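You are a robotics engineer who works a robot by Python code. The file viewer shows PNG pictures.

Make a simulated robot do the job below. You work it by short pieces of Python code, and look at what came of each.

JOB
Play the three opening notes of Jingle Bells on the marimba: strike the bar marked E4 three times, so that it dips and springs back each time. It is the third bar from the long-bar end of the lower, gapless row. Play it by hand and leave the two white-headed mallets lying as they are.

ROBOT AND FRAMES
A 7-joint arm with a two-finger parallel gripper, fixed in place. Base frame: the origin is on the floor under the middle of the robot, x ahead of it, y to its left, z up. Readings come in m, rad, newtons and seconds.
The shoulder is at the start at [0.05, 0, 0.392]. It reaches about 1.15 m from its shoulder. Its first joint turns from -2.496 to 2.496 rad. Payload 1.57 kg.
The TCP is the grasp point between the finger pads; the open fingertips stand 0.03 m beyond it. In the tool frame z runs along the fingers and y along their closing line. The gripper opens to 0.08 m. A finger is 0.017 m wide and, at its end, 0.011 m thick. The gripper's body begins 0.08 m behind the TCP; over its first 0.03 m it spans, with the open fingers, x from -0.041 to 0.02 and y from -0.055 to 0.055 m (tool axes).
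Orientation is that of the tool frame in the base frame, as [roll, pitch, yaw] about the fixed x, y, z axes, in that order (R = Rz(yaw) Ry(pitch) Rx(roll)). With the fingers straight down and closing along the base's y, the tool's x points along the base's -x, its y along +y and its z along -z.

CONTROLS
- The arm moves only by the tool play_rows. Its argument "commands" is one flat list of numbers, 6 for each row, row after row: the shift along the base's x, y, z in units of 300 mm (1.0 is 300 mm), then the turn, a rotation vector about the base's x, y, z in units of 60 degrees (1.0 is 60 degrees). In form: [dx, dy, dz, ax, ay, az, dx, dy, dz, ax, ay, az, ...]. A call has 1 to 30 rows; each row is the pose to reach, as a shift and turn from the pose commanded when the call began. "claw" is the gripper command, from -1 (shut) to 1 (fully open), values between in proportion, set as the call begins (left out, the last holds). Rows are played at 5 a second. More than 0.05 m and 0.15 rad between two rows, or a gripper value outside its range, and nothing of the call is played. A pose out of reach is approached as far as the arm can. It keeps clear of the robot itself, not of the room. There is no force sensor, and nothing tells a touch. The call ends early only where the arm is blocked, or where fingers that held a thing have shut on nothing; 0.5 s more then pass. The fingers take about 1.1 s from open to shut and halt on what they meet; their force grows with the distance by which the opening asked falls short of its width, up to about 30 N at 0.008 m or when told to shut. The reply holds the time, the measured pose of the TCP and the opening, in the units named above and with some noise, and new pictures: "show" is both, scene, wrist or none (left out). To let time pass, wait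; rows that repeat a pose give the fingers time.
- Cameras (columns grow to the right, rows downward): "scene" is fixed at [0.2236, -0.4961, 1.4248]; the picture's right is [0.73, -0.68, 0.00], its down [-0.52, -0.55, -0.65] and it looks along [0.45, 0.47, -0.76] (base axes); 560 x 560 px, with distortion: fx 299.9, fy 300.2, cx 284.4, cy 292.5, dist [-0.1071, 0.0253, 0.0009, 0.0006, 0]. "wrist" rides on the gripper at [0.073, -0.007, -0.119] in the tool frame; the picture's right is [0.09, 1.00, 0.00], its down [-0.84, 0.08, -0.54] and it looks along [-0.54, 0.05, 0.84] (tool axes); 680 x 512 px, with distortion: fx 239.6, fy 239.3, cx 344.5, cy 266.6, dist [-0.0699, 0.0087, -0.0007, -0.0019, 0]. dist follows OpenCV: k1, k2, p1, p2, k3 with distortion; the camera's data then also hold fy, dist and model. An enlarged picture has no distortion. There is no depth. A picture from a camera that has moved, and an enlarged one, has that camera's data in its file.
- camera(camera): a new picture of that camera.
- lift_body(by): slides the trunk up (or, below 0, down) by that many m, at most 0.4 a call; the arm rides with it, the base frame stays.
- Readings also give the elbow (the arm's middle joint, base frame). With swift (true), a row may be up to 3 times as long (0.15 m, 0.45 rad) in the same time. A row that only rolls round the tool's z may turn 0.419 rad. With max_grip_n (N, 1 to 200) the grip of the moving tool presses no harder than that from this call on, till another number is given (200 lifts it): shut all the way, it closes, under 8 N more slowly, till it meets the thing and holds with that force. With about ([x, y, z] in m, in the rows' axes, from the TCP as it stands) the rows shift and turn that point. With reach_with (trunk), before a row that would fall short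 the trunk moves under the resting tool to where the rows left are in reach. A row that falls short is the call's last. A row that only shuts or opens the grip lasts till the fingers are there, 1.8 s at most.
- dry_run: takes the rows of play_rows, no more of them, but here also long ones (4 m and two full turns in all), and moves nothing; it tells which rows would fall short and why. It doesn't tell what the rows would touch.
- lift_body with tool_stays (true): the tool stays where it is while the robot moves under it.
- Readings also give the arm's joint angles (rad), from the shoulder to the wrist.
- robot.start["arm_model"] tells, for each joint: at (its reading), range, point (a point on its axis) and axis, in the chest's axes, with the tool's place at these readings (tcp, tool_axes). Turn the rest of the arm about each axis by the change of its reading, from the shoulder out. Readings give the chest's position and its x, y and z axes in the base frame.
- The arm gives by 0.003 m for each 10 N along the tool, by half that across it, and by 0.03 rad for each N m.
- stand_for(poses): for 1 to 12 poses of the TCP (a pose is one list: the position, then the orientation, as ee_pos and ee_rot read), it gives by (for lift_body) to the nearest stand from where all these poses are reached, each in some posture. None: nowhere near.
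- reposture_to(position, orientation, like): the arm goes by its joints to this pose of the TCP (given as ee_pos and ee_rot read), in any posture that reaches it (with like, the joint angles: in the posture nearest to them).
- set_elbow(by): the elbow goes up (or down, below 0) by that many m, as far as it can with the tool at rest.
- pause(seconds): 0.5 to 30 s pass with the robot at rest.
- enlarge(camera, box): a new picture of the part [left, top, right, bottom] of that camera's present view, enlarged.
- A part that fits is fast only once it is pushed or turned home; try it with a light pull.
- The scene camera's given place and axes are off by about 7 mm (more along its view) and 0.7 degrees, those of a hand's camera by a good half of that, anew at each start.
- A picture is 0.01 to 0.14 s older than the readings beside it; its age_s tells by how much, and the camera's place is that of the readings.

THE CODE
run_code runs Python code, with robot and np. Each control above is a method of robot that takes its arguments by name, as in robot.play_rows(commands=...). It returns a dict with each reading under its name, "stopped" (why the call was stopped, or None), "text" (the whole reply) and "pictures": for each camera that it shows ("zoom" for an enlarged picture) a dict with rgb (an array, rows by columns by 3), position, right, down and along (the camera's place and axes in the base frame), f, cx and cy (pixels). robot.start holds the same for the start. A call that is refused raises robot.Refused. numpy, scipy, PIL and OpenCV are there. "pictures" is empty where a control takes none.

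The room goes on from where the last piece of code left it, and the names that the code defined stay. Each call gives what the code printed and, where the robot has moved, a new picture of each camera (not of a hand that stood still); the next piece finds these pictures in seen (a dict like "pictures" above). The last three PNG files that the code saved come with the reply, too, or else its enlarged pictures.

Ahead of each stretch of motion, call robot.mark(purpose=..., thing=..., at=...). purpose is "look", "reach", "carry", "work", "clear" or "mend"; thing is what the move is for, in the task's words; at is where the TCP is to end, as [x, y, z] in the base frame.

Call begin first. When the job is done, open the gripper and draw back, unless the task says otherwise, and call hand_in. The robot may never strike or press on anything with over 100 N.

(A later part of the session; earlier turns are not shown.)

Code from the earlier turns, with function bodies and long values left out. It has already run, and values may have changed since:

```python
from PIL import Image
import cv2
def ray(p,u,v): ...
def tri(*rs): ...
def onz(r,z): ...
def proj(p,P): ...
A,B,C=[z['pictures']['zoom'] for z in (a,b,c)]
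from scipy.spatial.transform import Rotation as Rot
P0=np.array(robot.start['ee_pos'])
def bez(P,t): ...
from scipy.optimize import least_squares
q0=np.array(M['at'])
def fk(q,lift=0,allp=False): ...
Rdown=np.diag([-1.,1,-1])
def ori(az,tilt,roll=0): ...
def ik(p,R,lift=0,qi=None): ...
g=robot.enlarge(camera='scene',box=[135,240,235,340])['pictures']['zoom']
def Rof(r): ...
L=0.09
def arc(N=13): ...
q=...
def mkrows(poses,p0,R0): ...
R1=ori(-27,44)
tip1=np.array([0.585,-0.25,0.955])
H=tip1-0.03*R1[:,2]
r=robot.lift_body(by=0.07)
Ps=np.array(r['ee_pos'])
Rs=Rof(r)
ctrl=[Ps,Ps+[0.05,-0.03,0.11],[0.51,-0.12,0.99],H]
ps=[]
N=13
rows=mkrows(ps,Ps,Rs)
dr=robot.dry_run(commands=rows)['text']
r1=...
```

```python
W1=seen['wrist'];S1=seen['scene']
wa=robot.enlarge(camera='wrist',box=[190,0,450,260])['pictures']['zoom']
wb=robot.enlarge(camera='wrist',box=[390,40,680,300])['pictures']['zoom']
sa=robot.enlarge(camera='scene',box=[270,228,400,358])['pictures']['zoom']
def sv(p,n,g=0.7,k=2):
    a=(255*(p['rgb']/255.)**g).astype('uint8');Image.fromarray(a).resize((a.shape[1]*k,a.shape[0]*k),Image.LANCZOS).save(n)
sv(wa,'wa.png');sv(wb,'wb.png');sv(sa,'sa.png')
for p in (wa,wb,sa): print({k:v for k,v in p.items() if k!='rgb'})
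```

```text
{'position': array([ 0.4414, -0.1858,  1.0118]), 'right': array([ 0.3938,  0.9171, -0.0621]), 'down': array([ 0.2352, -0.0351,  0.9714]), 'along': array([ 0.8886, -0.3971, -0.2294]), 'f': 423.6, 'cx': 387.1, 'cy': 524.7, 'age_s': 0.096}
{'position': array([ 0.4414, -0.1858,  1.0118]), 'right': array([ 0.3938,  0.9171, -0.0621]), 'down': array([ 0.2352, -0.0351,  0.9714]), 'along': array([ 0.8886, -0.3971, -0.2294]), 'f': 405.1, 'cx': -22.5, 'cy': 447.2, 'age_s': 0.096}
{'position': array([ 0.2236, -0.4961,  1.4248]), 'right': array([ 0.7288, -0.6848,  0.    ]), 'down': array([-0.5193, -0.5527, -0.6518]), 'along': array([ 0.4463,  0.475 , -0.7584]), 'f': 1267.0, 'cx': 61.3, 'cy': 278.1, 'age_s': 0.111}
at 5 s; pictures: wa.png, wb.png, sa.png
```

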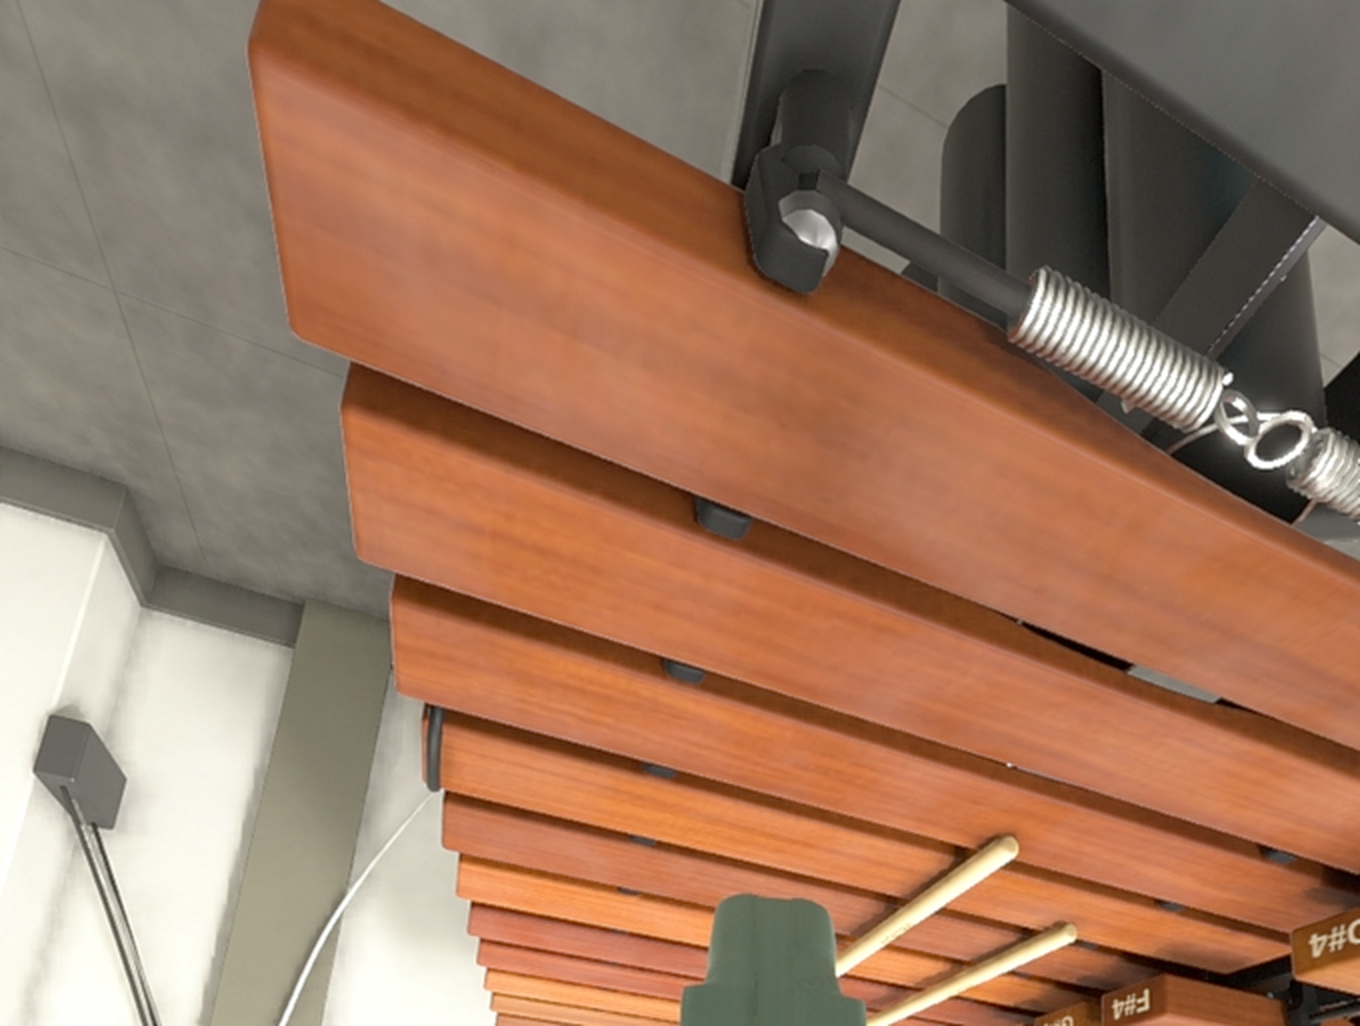

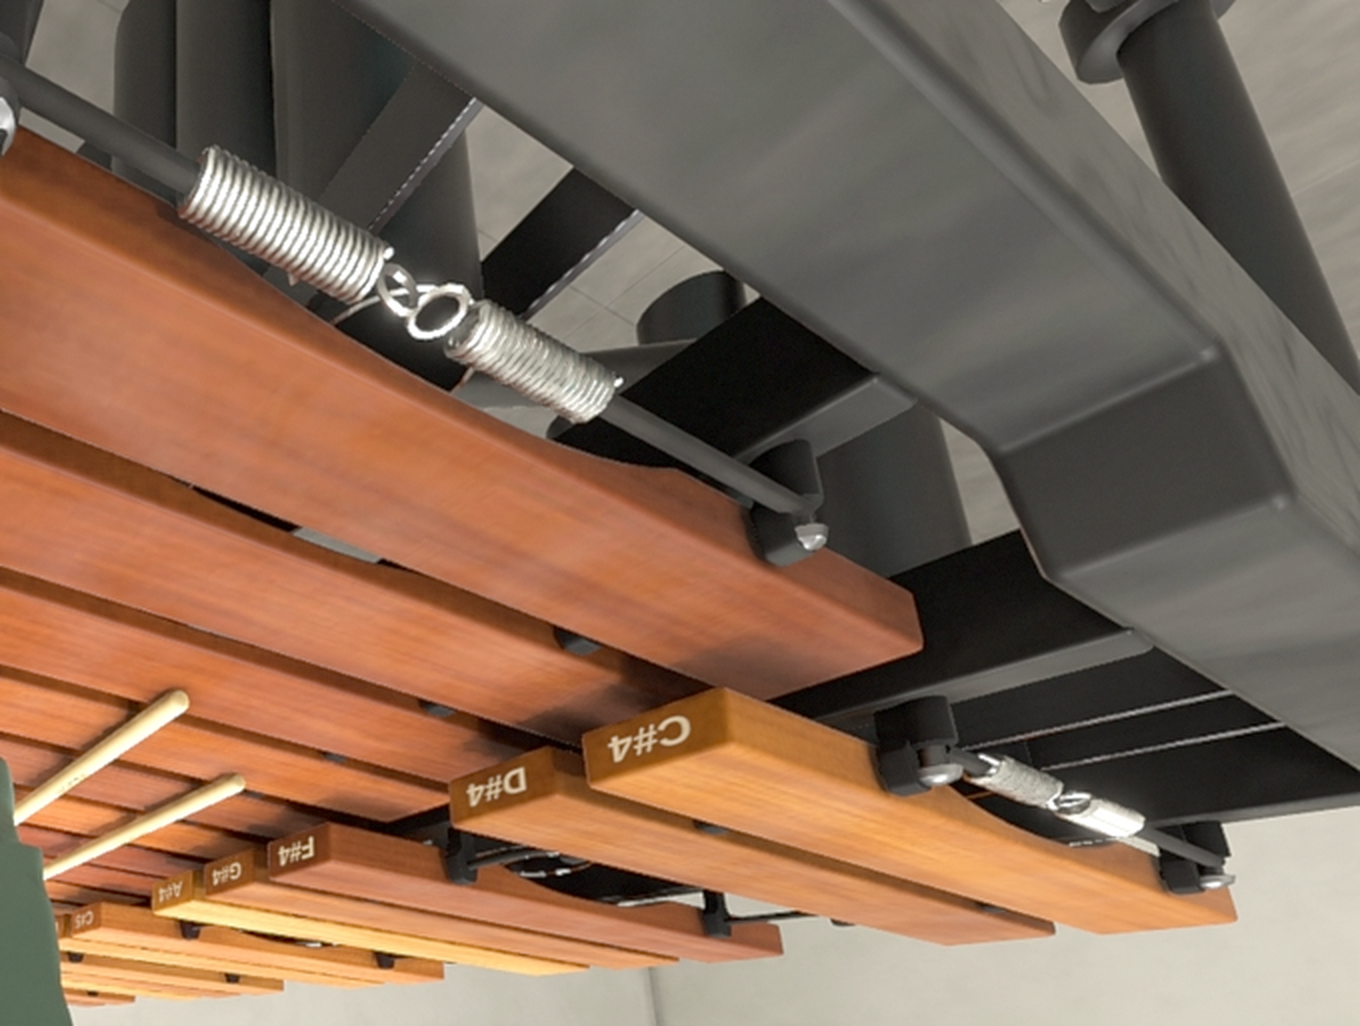

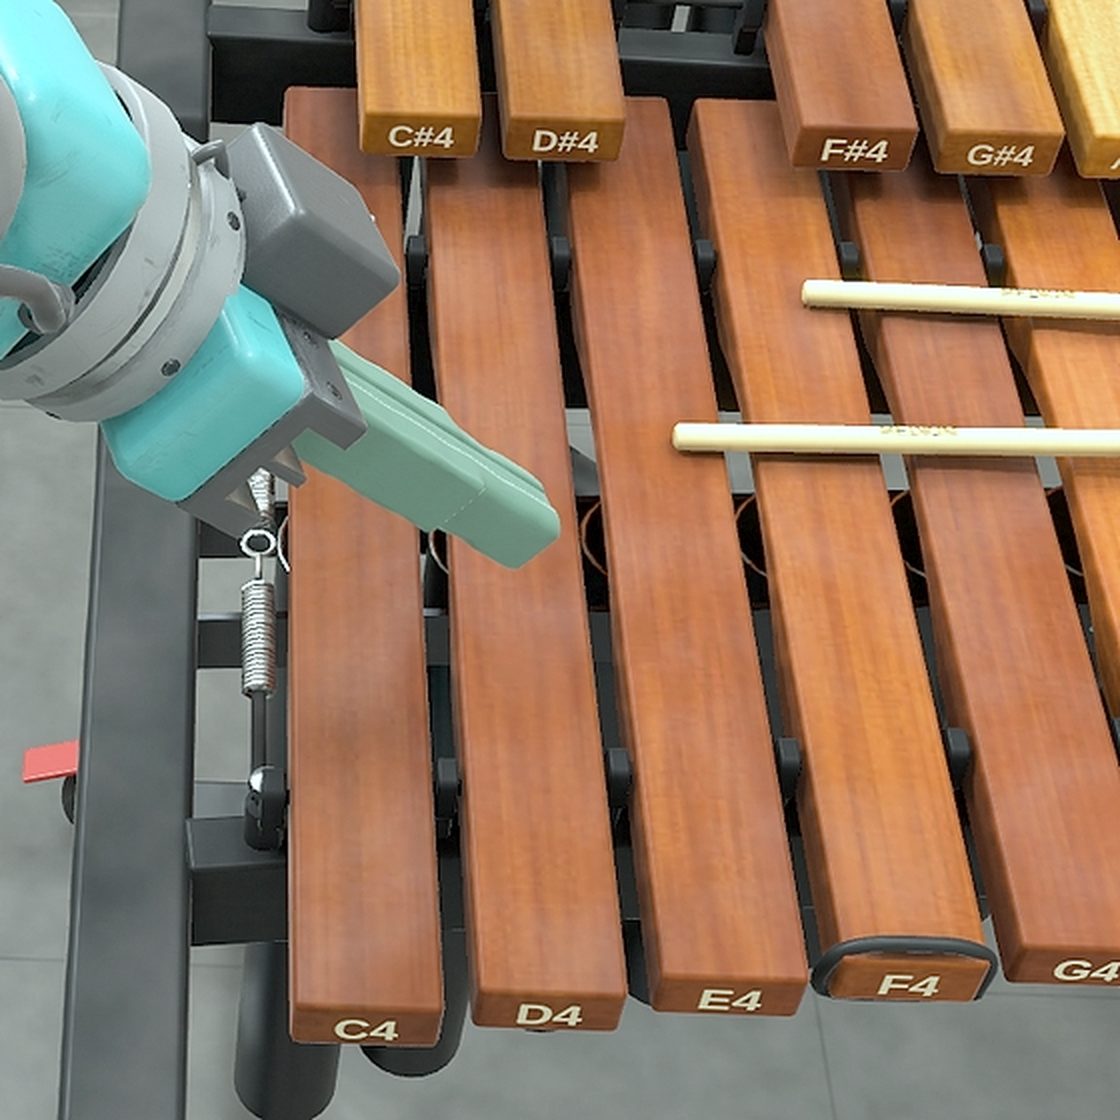

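```python
prs=dict(C4l=(wa,(250,50),(292,1006)),C4r=(wa,(291,335),(443,1005)),D4l=(wa,(342,410),(479,990)),D4r=(wa,(357,559),(627,992)),E4l=(wa,(391,606),(660,977)),E4r=(wa,(397,694),(807,980)),
m1=(wa,(1008,848),(676,436)),m2=(wa,(1069,933),(806,292)),ring=(wa,(1279,440),(258,543)),C4far=(wb,(922,648),(286,88)),Csl=(wb,(730,738),(361,113)),Csr=(wb,(588,786),(481,115)),E4far=(wa,(1228,973),(667,99)))
h2=lambda u:((u[0]-0.5)/2,(u[1]-0.5)/2)
for k,(w,u,s) in prs.items(): print(k,tri(ray(w,*h2(u)),ray(sa,*h2(s))))
rd=robot.camera(camera='wrist');print(rd.keys())
Pc=np.array(r1['ee_pos']);Rc=Rof(r1)
print('cam from readings',Pc+Rc@[0.073,-0.007,-0.119],r1['pictures']['wrist']['position'],wa['position'],rd['pictures']['wrist']['position'])
for v in ([0.0085,0,0.03],[0.0085,0.011,0.03],[0.0085,-0.011,0.03],[-0.0085,-0.011,0.03],[-0.0085,0.011,0.03]):
    print(v,proj(wa,Pc+Rc@v)*2,proj(sa,Pc+Rc@v)*2)
```

```text
C4l (array([ 0.4806, -0.285 ,  0.868 ]), [np.float64(0.0003), np.float64(0.0003)])
C4r (array([ 0.5072, -0.3112,  0.8692]), [np.float64(0.0003), np.float64(0.0003)])
D4l (array([ 0.5186, -0.3142,  0.8688]), [np.float64(0.0009), np.float64(0.0009)])
D4r (array([ 0.5448, -0.3403,  0.8695]), [np.float64(0.0008), np.float64(0.0008)])
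E4l (array([ 0.5555, -0.343 ,  0.8703]), [np.float64(0.0023), np.float64(0.0023)])
E4r (array([ 0.5817, -0.3689,  0.8699]), [np.float64(0.0019), np.float64(0.0019)])
m1 (array([ 0.7038, -0.2264,  0.875 ]), [np.float64(0.0039), np.float64(0.0039)])
m2 (array([ 0.7823, -0.2145,  0.876 ]), [np.float64(0.0047), np.float64(0.0047)])
ring (array([ 0.5969, -0.1584,  0.8512]), [np.float64(0.0025), np.float64(0.0025)])
C4far (array([ 0.7334, -0.0298,  0.874 ]), [np.float64(0.0047), np.float64(0.0047)])
Csl (array([ 0.7163, -0.0796,  0.9024]), [np.float64(0.0039), np.float64(0.0039)])
Csr (array([ 0.7443, -0.1057,  0.9028]), [np.float64(0.0049), np.float64(0.0049)])
E4far (array([ 0.7888, -0.1516,  0.9016]), [np.float64(0.0041), np.float64(0.0041)])
dict_keys(['stopped', 'text', 'taken', 'pictures'])
cam from readings [ 0.44108783 -0.1855428   1.0114706 ] [ 0.4414 -0.1858  1.0118] [ 0.4414 -0.1858  1.0118] [ 0.4414 -0.1858  1.0118]
[0.0085, 0, 0.03] [779.15232805 905.72911843] [471.55870882 513.00415848]
[0.0085, 0.011, 0.03] [836.92132517 910.80504074] [455.86795634 481.84713279]
[0.0085, -0.011, 0.03] [720.97045819 900.6169187 ] [487.59143791 544.8402449 ]
[-0.0085, -0.011, 0.03] [715.84400598 980.07296708] [539.46644309 503.17197713]
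[-0.0085, 0.011, 0.03] [825.53469498 989.17477977] [506.28936734 440.41102767]
at 5 s; pictures: none, as the robot has not moved
```

```python
obs=[] # (name, picture, toolpose or None, uv)
T0=(P0,Rof(robot.start));T1=(Pc,Rc)
for k,(w,u,s) in prs.items():
    if k=='E4far': continue
    obs+=[(k,w,T1,h2(u),1.5),(k,sa,None,h2(s),1.5)]
obs+=[('red',A,None,(151,85),3),('red',C,T0,(518,327),3),('foot',A,None,(175,485),2),('foot',C,T0,(218,84),2)]
fixed={'f1':Pc+Rc@[0.0085,0,0.03],'f2':Pc+Rc@[0,-0.011,0.03],'f3':P0+T0[1]@[0,-0.051,0.03],'f4':P0+T0[1]@[0,0.04,0.03],'f5':P0+T0[1]@[0,-0.04,0.03]}
obs+=[('f1',wa,T1,h2((774,897)),2),('f2',sa,None,h2((541,554)),2),('f3',g,None,h2((814,988)),2),('f4',g,None,h2((633,785)),2),('f4',C,T0,(556,250),3),('f5',C,T0,(324,228),3)]
names=sorted({o[0] for o in obs}-set(fixed))
def adj(p,T,x):
    q=dict(p)
    if T is None: dR=Rot.from_rotvec(x[3:6]).as_matrix();dp=x[0:3]
    else: dR=Rot.from_rotvec(T[1]@x[9:12]).as_matrix();dp=T[1]@x[6:9]
    q['position']=p['position']+dp
    for k in ('right','down','along'): q[k]=dR@p[k]
    return q
flat=['C4l','C4r','D4l','D4r','E4l','E4r','C4far']
def BA():
    names=sorted({o[0] for o in obs}-set(fixed))
    x0=np.r_[np.zeros(12),np.concatenate([tri(*[ray(o[1],*o[3]) for o in obs if o[0]==n])[0] for n in names])]
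    def f(x):
        X=dict(zip(names,x[12:].reshape(-1,3)));X.update(fixed)
        r=[(proj(adj(p,T,x),X[n])-uv)/s for n,p,T,uv,s in obs]
        zs=np.array([X[n][2] for n in flat])
        return np.concatenate(r+[x[:3]/0.006,x[3:6]/0.009,x[6:9]/0.003,x[9:12]/0.005,(zs-zs.mean())/0.0005])
    s=least_squares(f,x0,x_scale=0.001)
    X=dict(zip(names,s.x[12:].reshape(-1,3)));sd=np.sqrt(np.diag(np.linalg.inv(s.jac.T@s.jac)))
    print(s.x[:12].round(4),2*s.cost)
    for i,n in enumerate(names): print(n,X[n].round(4),sd[12+3*i:15+3*i].round(4))
    print([(o[0],s.fun[2*i:2*i+2].round(1).tolist()) for i,o in enumerate(obs) if np.abs(s.fun[2*i:2*i+2]).max()>1.3])
    return s.x,X
xc,X=BA()
u=X['C4far']-X['C4l'];u[2]=0;u/=np.linalg.norm(u);print(u)
E0=(X['E4l']+X['E4r'])/2
print('mallet along',(X['m1']-E0)@u,'target',E0+0.115*u)
```

```text
[ 0.0016  0.0089 -0.0024 -0.0001 -0.006   0.0053 -0.0023  0.0002 -0.0004
  0.0004  0.0013  0.0002] 24.825063297356486
C4far [ 0.7309 -0.0278  0.879 ] [0.0028 0.002  0.0012]
C4l [ 0.4795 -0.2792  0.8789] [0.0009 0.0008 0.0011]
C4r [ 0.5046 -0.3046  0.879 ] [0.0009 0.0009 0.0011]
Csl [ 0.7117 -0.0787  0.9085] [0.0032 0.0019 0.0019]
Csr [ 0.7387 -0.1042  0.9093] [0.0033 0.0016 0.0019]
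D4l [ 0.5161 -0.3074  0.879 ] [0.001  0.0009 0.0011]
D4r [ 0.5415 -0.3329  0.879 ] [0.0011 0.001  0.0011]
E4l [ 0.5527 -0.3356  0.8792] [0.0011 0.0011 0.0011]
E4r [ 0.5779 -0.3608  0.879 ] [0.0013 0.0012 0.0012]
foot [ 0.4469 -0.2515  0.1344] [0.0032 0.0029 0.0084]
m1 [ 0.6956 -0.223   0.8846] [0.0025 0.001  0.0018]
m2 [ 0.7737 -0.2111  0.8845] [0.0033 0.0012 0.002 ]
red [0.868  0.265  0.0747] [0.015  0.0114 0.0247]
ring [ 0.5865 -0.1599  0.8679] [0.0022 0.001  0.0023]
[('C4r', [-1.2, 1.3]), ('f1', [1.5, -0.5]), ('f4', [-2.2, 0.1])]
[0.70715319 0.70706037 0.        ]
mallet along 0.18066208428748037 target [ 0.64661995 -0.26690985  0.87905148]
at 5 s; pictures: none, as the robot has not moved
```

```python
edge=np.array([0.0075,0,0.029])
tgt=E0+0.11*u
H2=tgt+[0,0,0.03]-R1@edge
ctrl=[H,(H+H2)/2+[0.008,-0.003,0.012],H2]
ps=[(bez(ctrl,t),R1) for t in (0.15,0.42,0.7,0.9,1.0)]
rows=mkrows(ps,H,R1)
print(H2,robot.dry_run(commands=rows)['text'])
robot.mark(purpose='reach',thing='the bar marked E4',at=[float(x) for x in H2])
r2=robot.play_rows(commands=rows,show='both');print(r2['text'])
wc=robot.enlarge(camera='wrist',box=[60,20,460,320])['pictures']['zoom']
wd=robot.enlarge(camera='wrist',box=[380,80,680,320])['pictures']['zoom']
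sb=robot.enlarge(camera='scene',box=[270,228,400,358])['pictures']['zoom']
sv(wc,'wc.png');sv(wd,'wd.png');sv(sb,'sb.png')
```

```text
[ 0.6299418  -0.26374877  0.93512227] every row is in reach
t: 6.7
ee_pos: [0.6291, -0.2641, 0.9358]
ee_rot: [3.139, 0.768, 2.664]
gripper_width: 0.0
joint angles: [0.283, 0.101, 0.058, 0.202, -0.195, 0.421, 0.098]
elbow: [0.2572, -0.0951, 1.0583]
joints allow a turn about the tool's z of: [2.967, -3.142]
trunk travel left (down, up): [-0.182, 0.028]
chest position: [0.0012, 0.0007, 0.548]
chest axes: [[1.0, 0.0, -0.0012], [0.0, 1.0, -0.0001], [0.0012, 0.0001, 1.0]]
at 7 s; pictures: scene, wrist, wc.png, wd.png, sb.png
```

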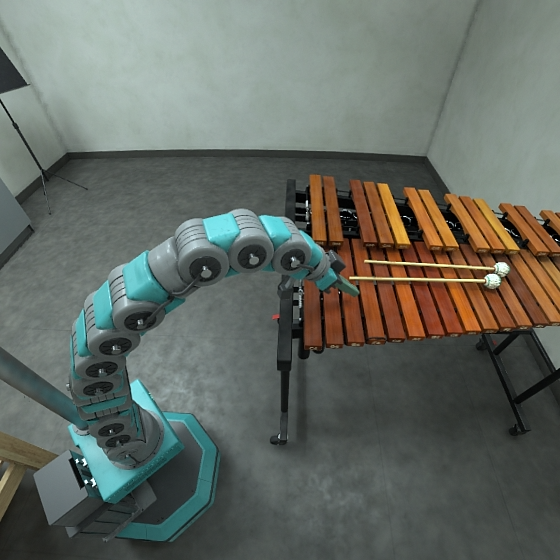

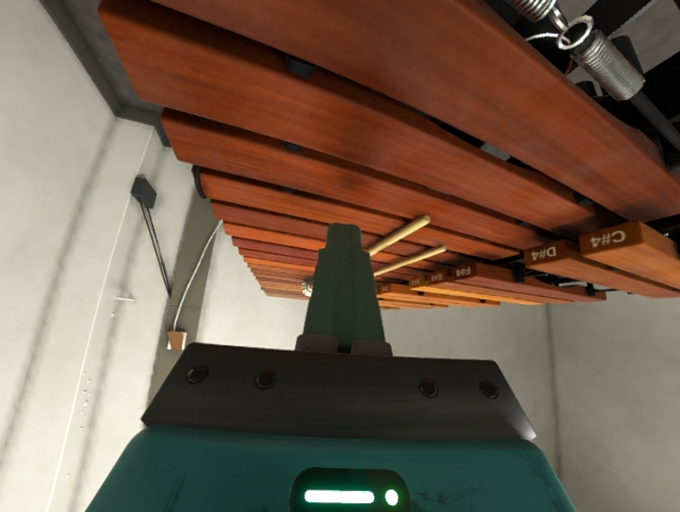

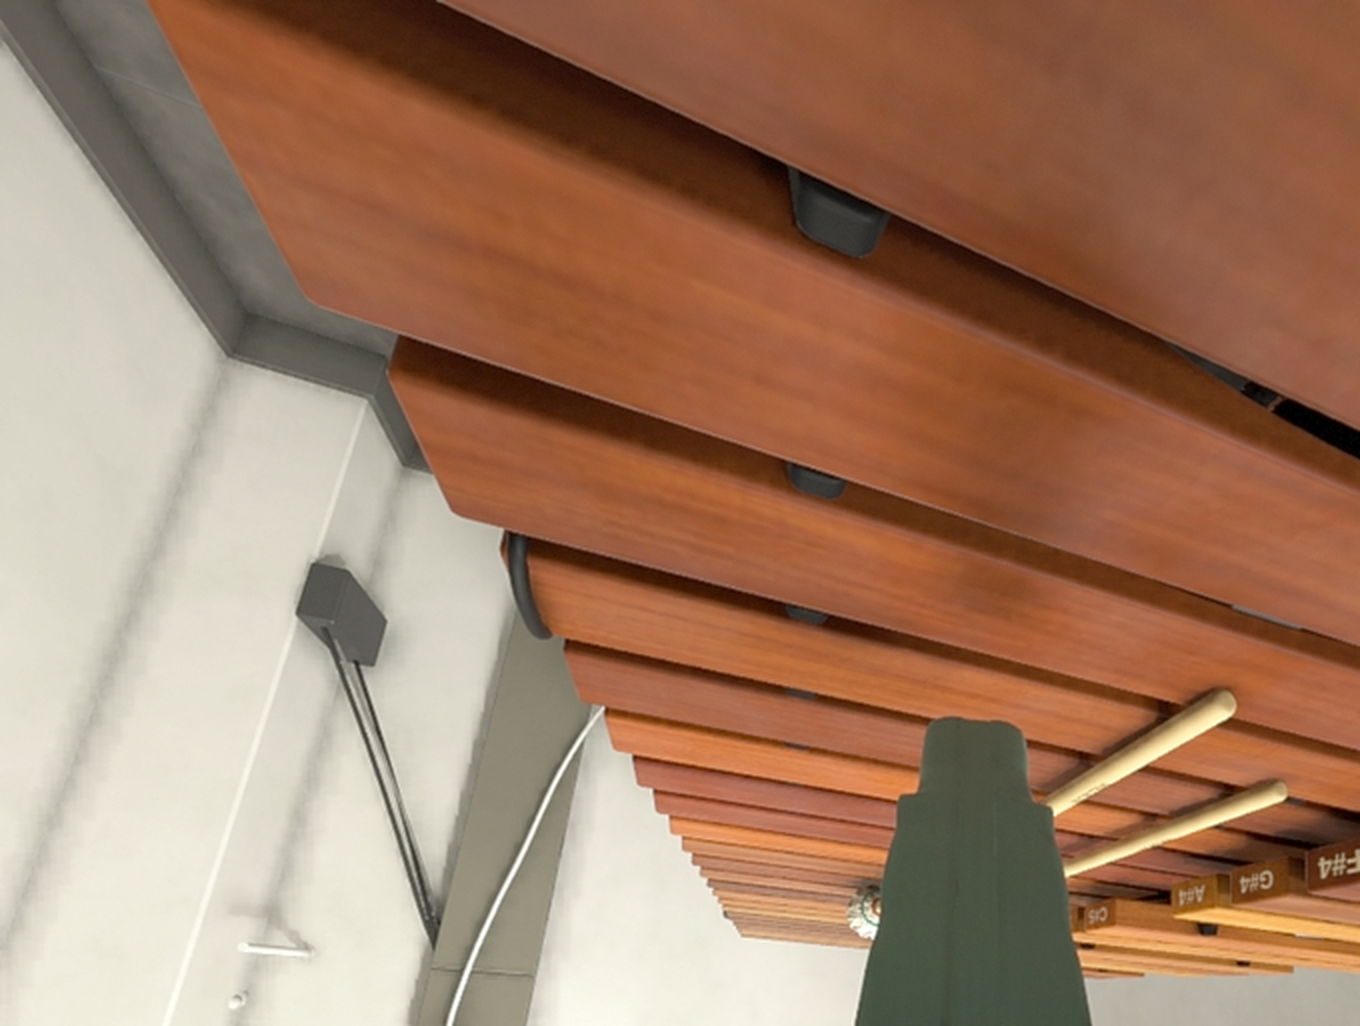

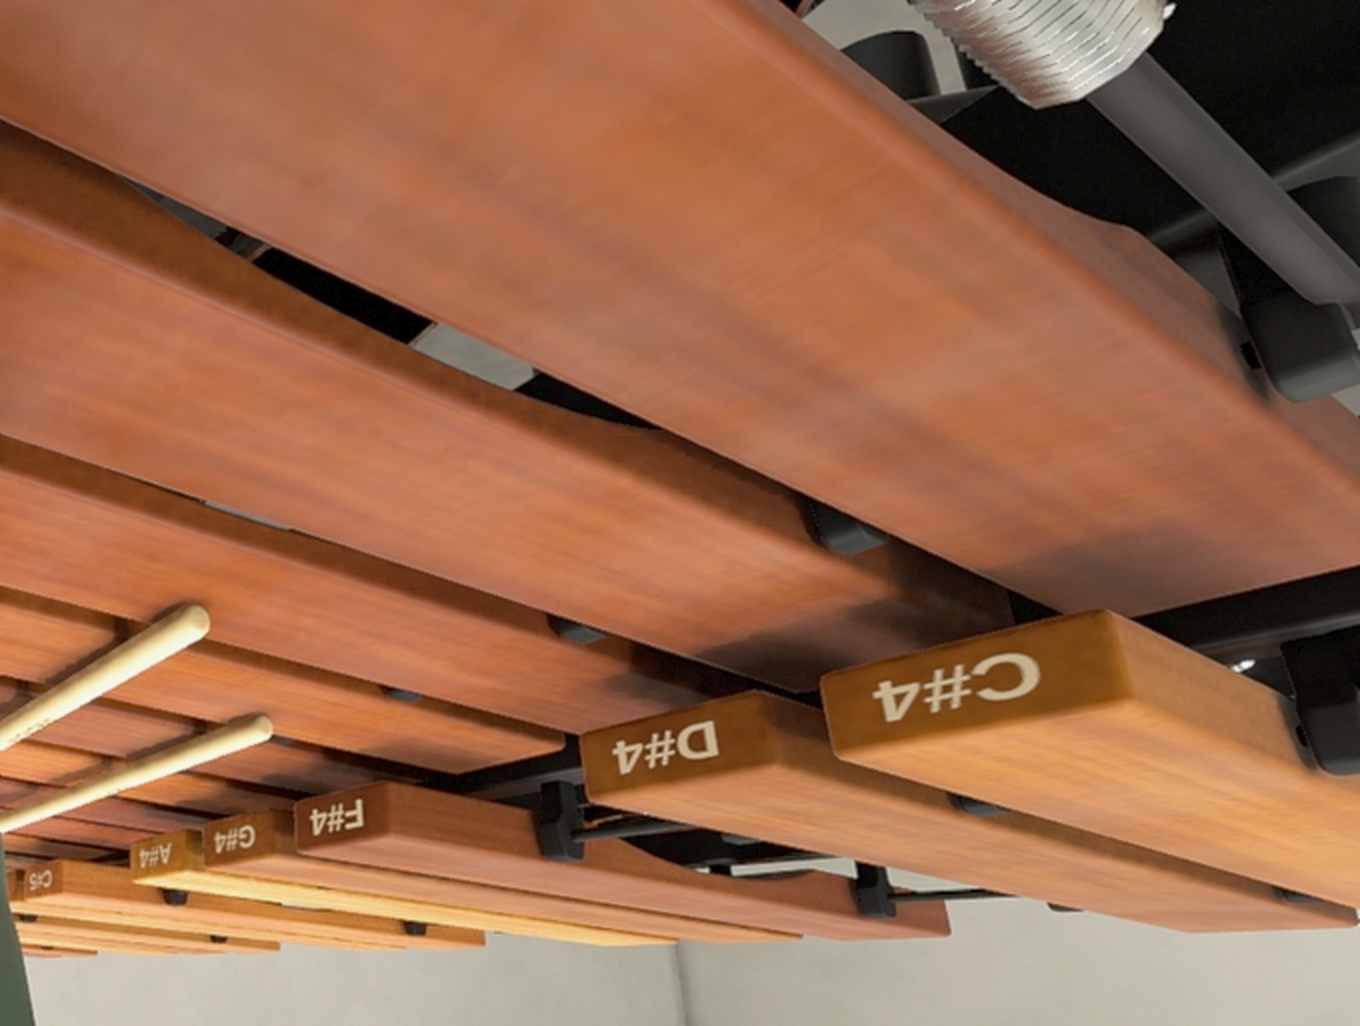

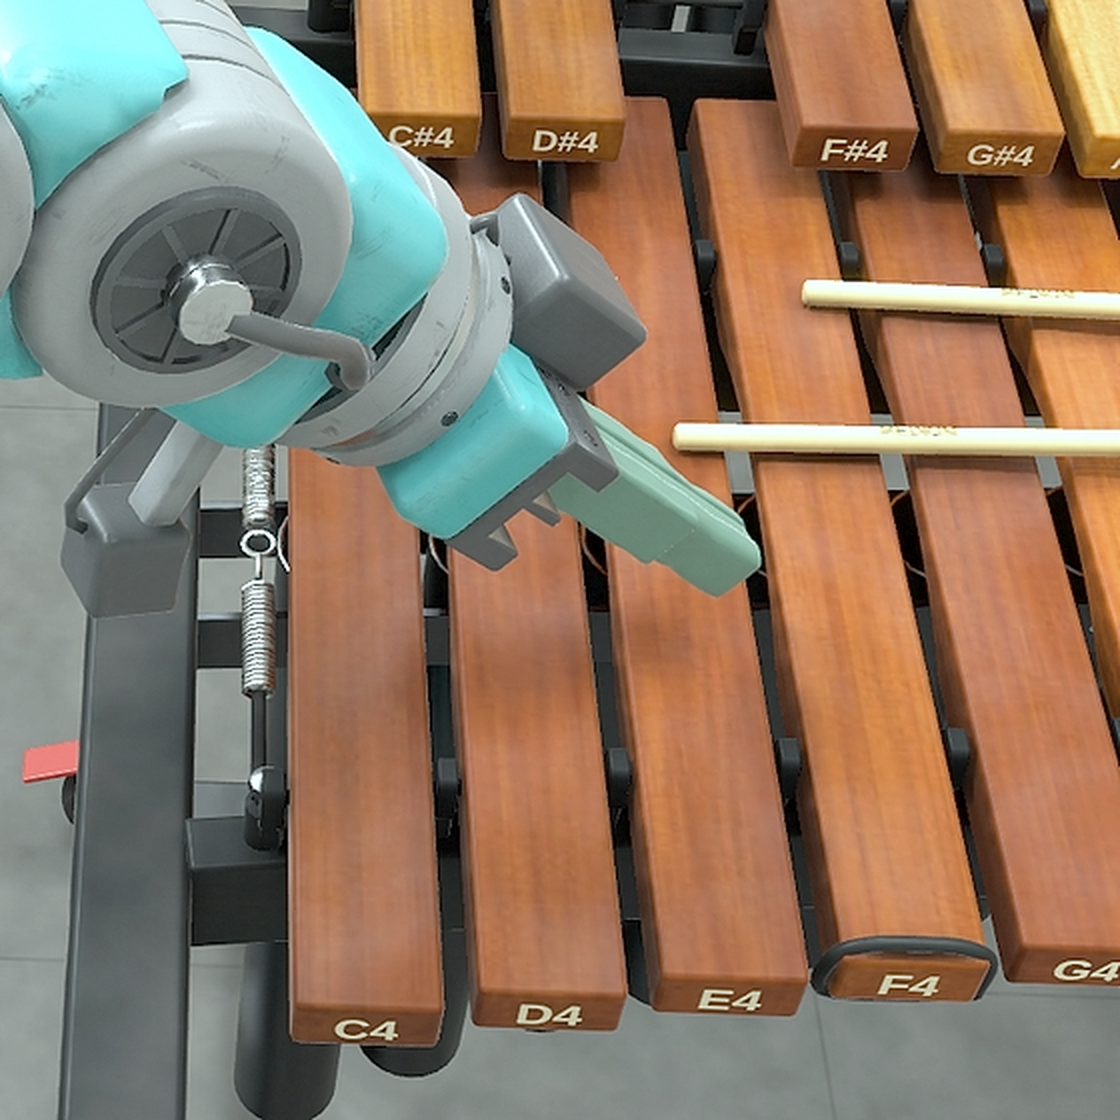

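```python
T2=(np.array(r2['ee_pos']),Rof(r2));W2=seen['wrist']
new=dict(D4r=(wc,(309,302)),E4l=(wc,(388,372)),E4r=(wc,(452,513)),m1=(wc,(1222,705)),m2=(wc,(1279,791)),Csl=(wd,(1136,700)),Csr=(wd,(835,757)))
for k,(w,uv) in new.items():
    obs.append((k,w,T2,h2(uv),1.5))
    print(k,'wrist only',tri(ray(w,*h2(uv)),ray(prs[k][0],*h2(prs[k][1]))))
obs.append(('ring',W2,T2,(575,32),1.0))
print('ring',tri(ray(W2,575,32),ray(wa,*h2((1279,440)))))
fixed['f6']=T2[0]+T2[1]@[0,-0.011,0.03];obs.append(('f6',sb,None,h2((742,582)),2))
xc,X=BA()
E0=(X['E4l']+X['E4r'])/2;n=np.array([u[1],-u[0],0])
e=T2[0]+T2[1]@edge
print('edge',e,'across',(e-E0)@n,'along',(e-E0)@u,'above',e[2]-E0[2])
print(proj(adj(sb,None,xc),[e[0],e[1],E0[2]])*2,proj(adj(wc,T2,xc),[e[0],e[1],E0[2]])*2)
```

```text
D4r wrist only (array([ 0.5405, -0.333 ,  0.876 ]), [np.float64(0.0005), np.float64(0.0005)])
E4l wrist only (array([ 0.5519, -0.3353,  0.8767]), [np.float64(0.0011), np.float64(0.0011)])
E4r wrist only (array([ 0.5769, -0.3605,  0.8765]), [np.float64(0.0006), np.float64(0.0006)])
m1 wrist only (array([ 0.6964, -0.2225,  0.882 ]), [np.float64(0.0003), np.float64(0.0003)])
m2 wrist only (array([ 0.7715, -0.2099,  0.8833]), [np.float64(0.0006), np.float64(0.0006)])
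Csl wrist only (array([ 0.7026, -0.0816,  0.9096]), [np.float64(0.0), np.float64(0.0)])
Csr wrist only (array([ 0.7326, -0.1047,  0.9093]), [np.float64(0.0004), np.float64(0.0004)])
ring (array([ 0.5812, -0.1603,  0.8701]), [np.float64(0.0001), np.float64(0.0001)])
[ 0.0053  0.0077 -0.003   0.001  -0.0034  0.0087 -0.004  -0.0002  0.0008
 -0.0027  0.0065 -0.001 ] 39.57953321921652
C4far [ 0.7308 -0.028   0.8788] [0.0021 0.0015 0.0009]
C4l [ 0.4808 -0.2797  0.8788] [0.0008 0.0007 0.0009]
C4r [ 0.5059 -0.3048  0.8789] [0.0008 0.0007 0.0009]
Csl [ 0.7093 -0.0798  0.9099] [0.0019 0.0013 0.0011]
Csr [ 0.7373 -0.1045  0.9097] [0.0022 0.0013 0.0012]
D4l [ 0.5174 -0.3076  0.8788] [0.0008 0.0007 0.0009]
D4r [ 0.5426 -0.3325  0.8785] [0.0008 0.0008 0.0009]
E4l [ 0.5538 -0.3351  0.8786] [0.0008 0.0008 0.0009]
E4r [ 0.5789 -0.3603  0.8785] [0.0009 0.0008 0.0009]
foot [ 0.4461 -0.25    0.1308] [0.0027 0.0027 0.0078]
m1 [ 0.6955 -0.2229  0.8845] [0.0019 0.0007 0.0013]
m2 [ 0.7738 -0.2105  0.8838] [0.0024 0.0009 0.0015]
red [0.8659 0.2681 0.0714] [0.0144 0.0112 0.0244]
ring [ 0.5848 -0.1607  0.8702] [0.0012 0.0008 0.0014]
[('C4l', [1.3, -0.6]), ('C4r', [-0.8, 1.4]), ('E4l', [0.5, -1.8]), ('f1', [1.5, -0.8]), ('f4', [-1.9, -0.0])]
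edge [ 0.64223535 -0.2708136   0.90973009] across -0.0007311217550333274 along 0.10800202647266142 above 0.031198010615840044
[684.77635007 637.75580048] [981.68527297 608.4019307 ]
at 7 s; pictures: none, as the robot has not moved
```

```python
D=0.040
box=[325,300,395,370]
ref=robot.enlarge(camera='scene',box=box)['pictures']['zoom']
robot.mark(purpose='work',thing='the bar marked E4',at=[float(x) for x in H2-[0,0,D]])
d1=robot.play_rows(commands=[0,0,-D/0.3,0,0,0],show='both')
short=d1['ee_pos'][2]-(H2[2]-D)
if short>0.0012:
    u1=robot.play_rows(commands=[0,0,D/0.3,0,0,0],show='both');print(u1['text'])
print('bottom',d1['t'],d1['ee_pos'],d1['ee_rot'],d1['stopped'],'short by',short)
def crop(p,b=(300,260,400,360),k=6): return Image.fromarray(p['rgb']).crop(b).resize(((b[2]-b[0])*k,(b[3]-b[1])*k),Image.BICUBIC)
Image.fromarray(np.hstack([np.array(crop(x['pictures']['scene'])) for x in (r2,d1)])).save('s1.png')
sv(d1['pictures']['wrist'],'w1.png')
```

```text
t: 8.1
ee_pos: [0.6302, -0.2634, 0.9325]
ee_rot: [3.138, 0.767, 2.666]
gripper_width: 0.0
joint angles: [0.283, 0.099, 0.059, 0.206, -0.197, 0.417, 0.098]
elbow: [0.2563, -0.0939, 1.0544]
joints allow a turn about the tool's z of: [2.967, -3.142]
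trunk travel left (down, up): [-0.182, 0.028]
chest position: [0.001, -0.0001, 0.5468]
chest axes: [[1.0, 0.0, -0.0013], [0.0, 1.0, -0.0001], [0.0013, 0.0001, 1.0]]
bottom 7.4 [0.6264, -0.2613, 0.9042] [3.135, 0.795, 2.666] None short by 0.009077725386244628
at 8 s; pictures: scene, wrist, s1.png, w1.png
```

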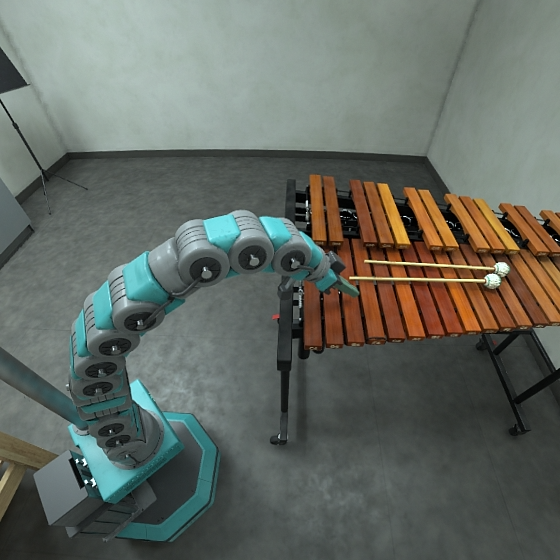

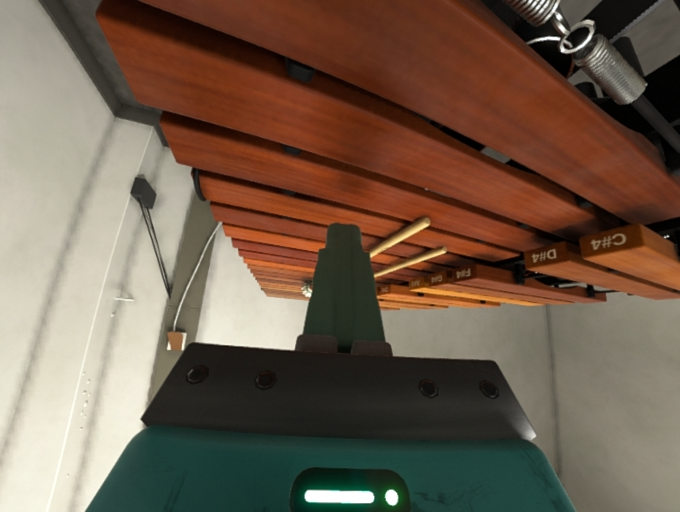

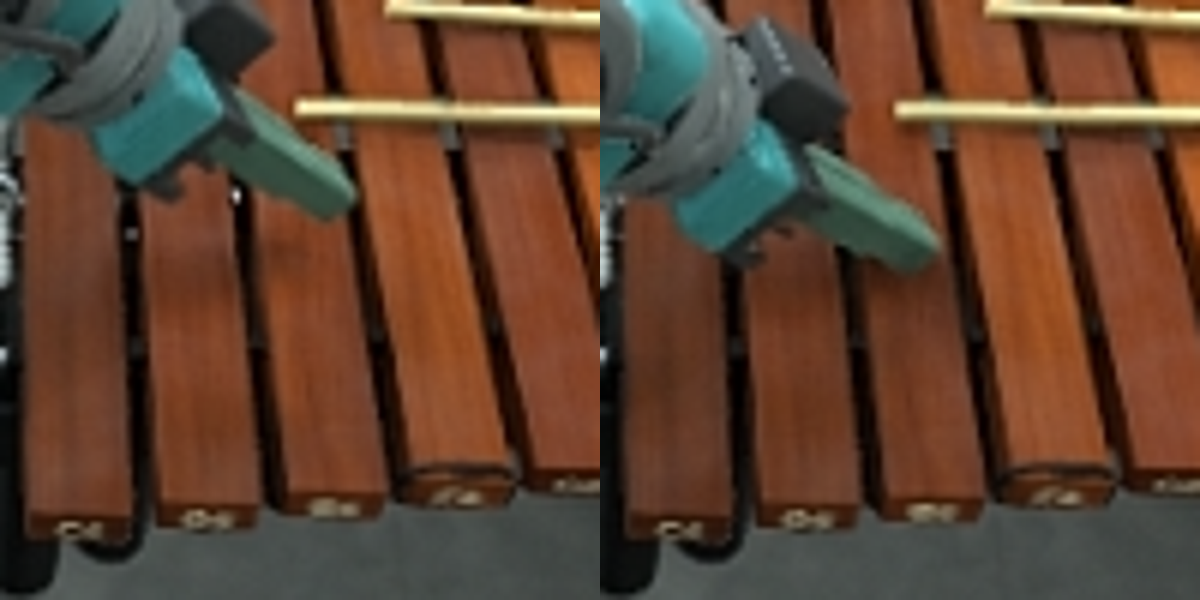

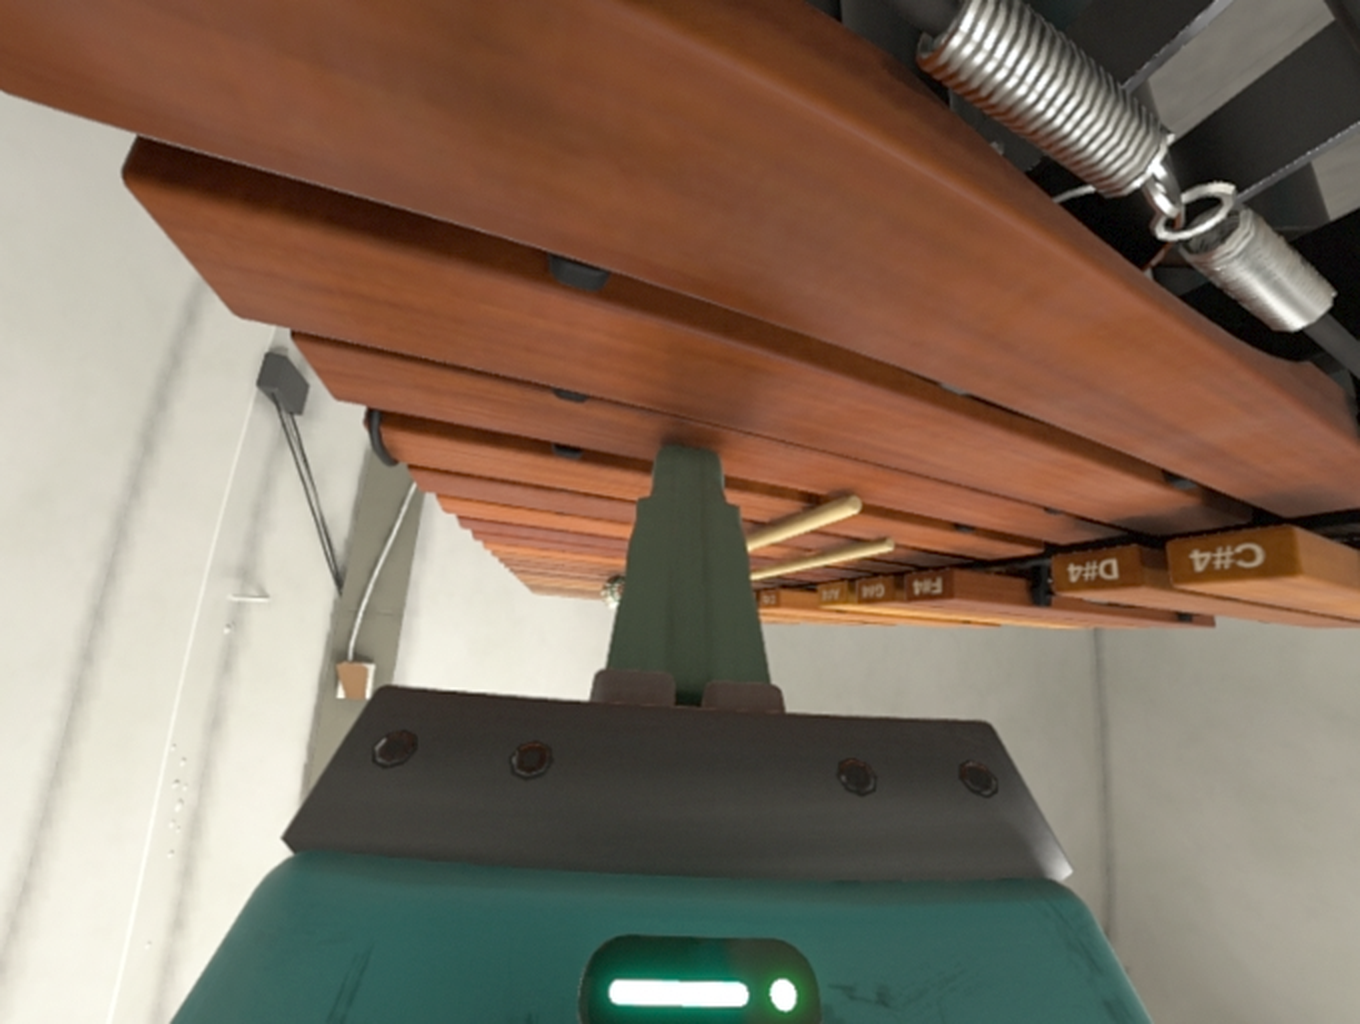

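```python
def shift(pa,pb,b):
    ga,gb=[cv2.GaussianBlur(cv2.cvtColor(p['rgb'],cv2.COLOR_RGB2GRAY).astype(np.float32),(0,0),0.7) for p in (pa,pb)]
    from scipy.ndimage import map_coordinates as mc
    yy,xx=np.mgrid[b[1]:b[3],b[0]:b[2]]
    f=lambda s:((1+s[2])*mc(gb,[yy+s[1],xx+s[0]],order=3,output=float)+s[3]-ga[yy,xx]).ravel()
    return least_squares(f,[0.01,0.01,0.01,0.01],diff_step=1e-2).x[:2]
Sx=adj(S1,None,xc)
J=(proj(Sx,E0-[0,0,0.001])-proj(Sx,E0));print('px per mm',J)
bx=dict(C4=(305,343,321,352),D4=(327,341,343,350),E4=(347,339,365,349),F4=(368,336,386,346),mallet=(348,274,362,281))
def dips(p):
    return {k:round(float(shift(r2['pictures']['scene'],p,b)@J/(J@J)),2) for k,b in bx.items()}
print('bottom',dips(d1['pictures']['scene']));print('after',dips(seen['scene']))
Td=(np.array(d1['ee_pos']),Rof(d1));Wd=adj(d1['pictures']['wrist'],Td,xc)
for k,uv in dict(D4l=(123,176),D4r=(236,316),E4l=(291,335),E4r=(334,399),m1=(855,505),m2=(889,545),ring=(1194,211)).items():
    print(k,(proj(Wd,X[k])*2+.5).round(1),uv,((proj(Wd,X[k]-[0,0,0.001])-proj(Wd,X[k]))*2).round(2))
print('edge at bottom',Td[0]+Td[1]@edge,d1['pictures']['wrist']['age_s'],d1['pictures']['scene']['age_s'])
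print(d1['text'])
w=d1['pictures']['wrist']['rgb'][140:300,100:540]
Image.fromarray((255*(w/255.)**0.7).astype('uint8')).rotate(180).resize((1760,640),Image.BICUBIC).save('w1c.png')
```

```text
px per mm [-0.08796519  0.24952354]
bottom {'C4': -0.21, 'D4': -0.18, 'E4': 2.5, 'F4': 0.1, 'mallet': 1.07}
after {'C4': -0.01, 'D4': 0.02, 'E4': 0.01, 'F4': -0.05, 'mallet': 0.02}
D4l [126.8 180.6] (123, 176) [ 2.38 -5.31]
D4r [240.5 317.3] (236, 316) [ 1.33 -4.03]
E4l [289.5 347.3] (291, 335) [ 1.1  -3.74]
E4r [334.3 408.5] (334, 399) [ 0.75 -3.03]
m1 [852.5 506.5] (855, 505) [-0.03 -2.43]
m2 [889.  543.3] (889, 545) [-0.05 -1.83]
ring [1192.3  211.3] (1194, 211) [-1.43 -5.08]
edge at bottom [ 0.64022244 -0.2682038   0.87853821] 0.111 0.126
t: 7.4
ee_pos: [0.6264, -0.2613, 0.9042]
ee_rot: [3.135, 0.795, 2.666]
gripper_width: 0.0
joint angles: [0.3, 0.079, 0.056, 0.264, -0.206, 0.354, 0.127]
elbow: [0.2461, -0.094, 1.0519]
joints allow a turn about the tool's z of: [3.142, -3.316]
trunk travel left (down, up): [-0.182, 0.028]
chest position: [0.0003, -0.0003, 0.5481]
chest axes: [[1.0, 0.0, 0.0006], [0.0, 1.0, -0.0008], [-0.0006, 0.0008, 1.0]]
at 8 s; pictures: w1c.png
```

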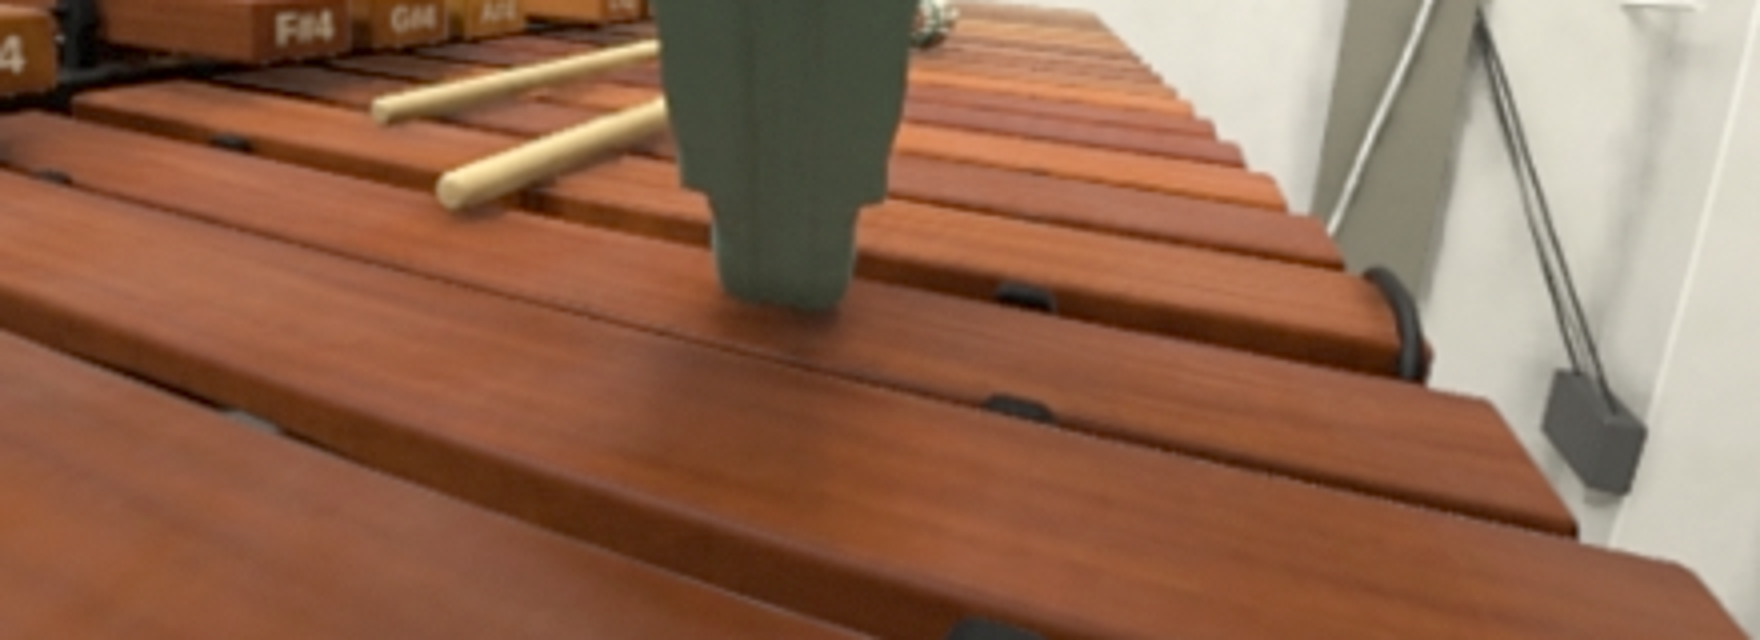

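```python
D=0.044
robot.mark(purpose='work',thing='the bar marked E4',at=[float(x) for x in H2-[0,0,D]])
d2=robot.play_rows(commands=[0,0,-D/0.3,0,0,0],show='both')
u2=robot.play_rows(commands=[0,0,D/0.3,0,0,0],show='both') if d2['stopped'] is None else d2
print('bottom',d2['t'],d2['ee_pos'],d2['ee_rot'],d2['stopped'],'short by',d2['ee_pos'][2]-(H2[2]-D))
print('top',u2['t'],u2['ee_pos'],u2['stopped'])
print('bottom',dips(d2['pictures']['scene']));print('after',dips(u2['pictures']['scene']))
w=np.vstack([x['pictures']['wrist']['rgb'][140:300,100:540] for x in (d2,d1)])
Image.fromarray((255*(w/255.)**0.7).astype('uint8')).rotate(180).resize((1320,960),Image.BICUBIC).save('w2c.png')
```

```text
bottom 8.8 [0.626, -0.2628, 0.9043] [3.136, 0.797, 2.665] None short by 0.01317772538624462
top 9.4 [0.6284, -0.263, 0.9332] None
bottom {'C4': -0.2, 'D4': -0.2, 'E4': 2.51, 'F4': 0.06, 'mallet': 1.08}
after {'C4': -0.02, 'D4': 0.01, 'E4': 0.03, 'F4': -0.06, 'mallet': 0.04}
at 9 s; pictures: scene, wrist, w2c.png
```

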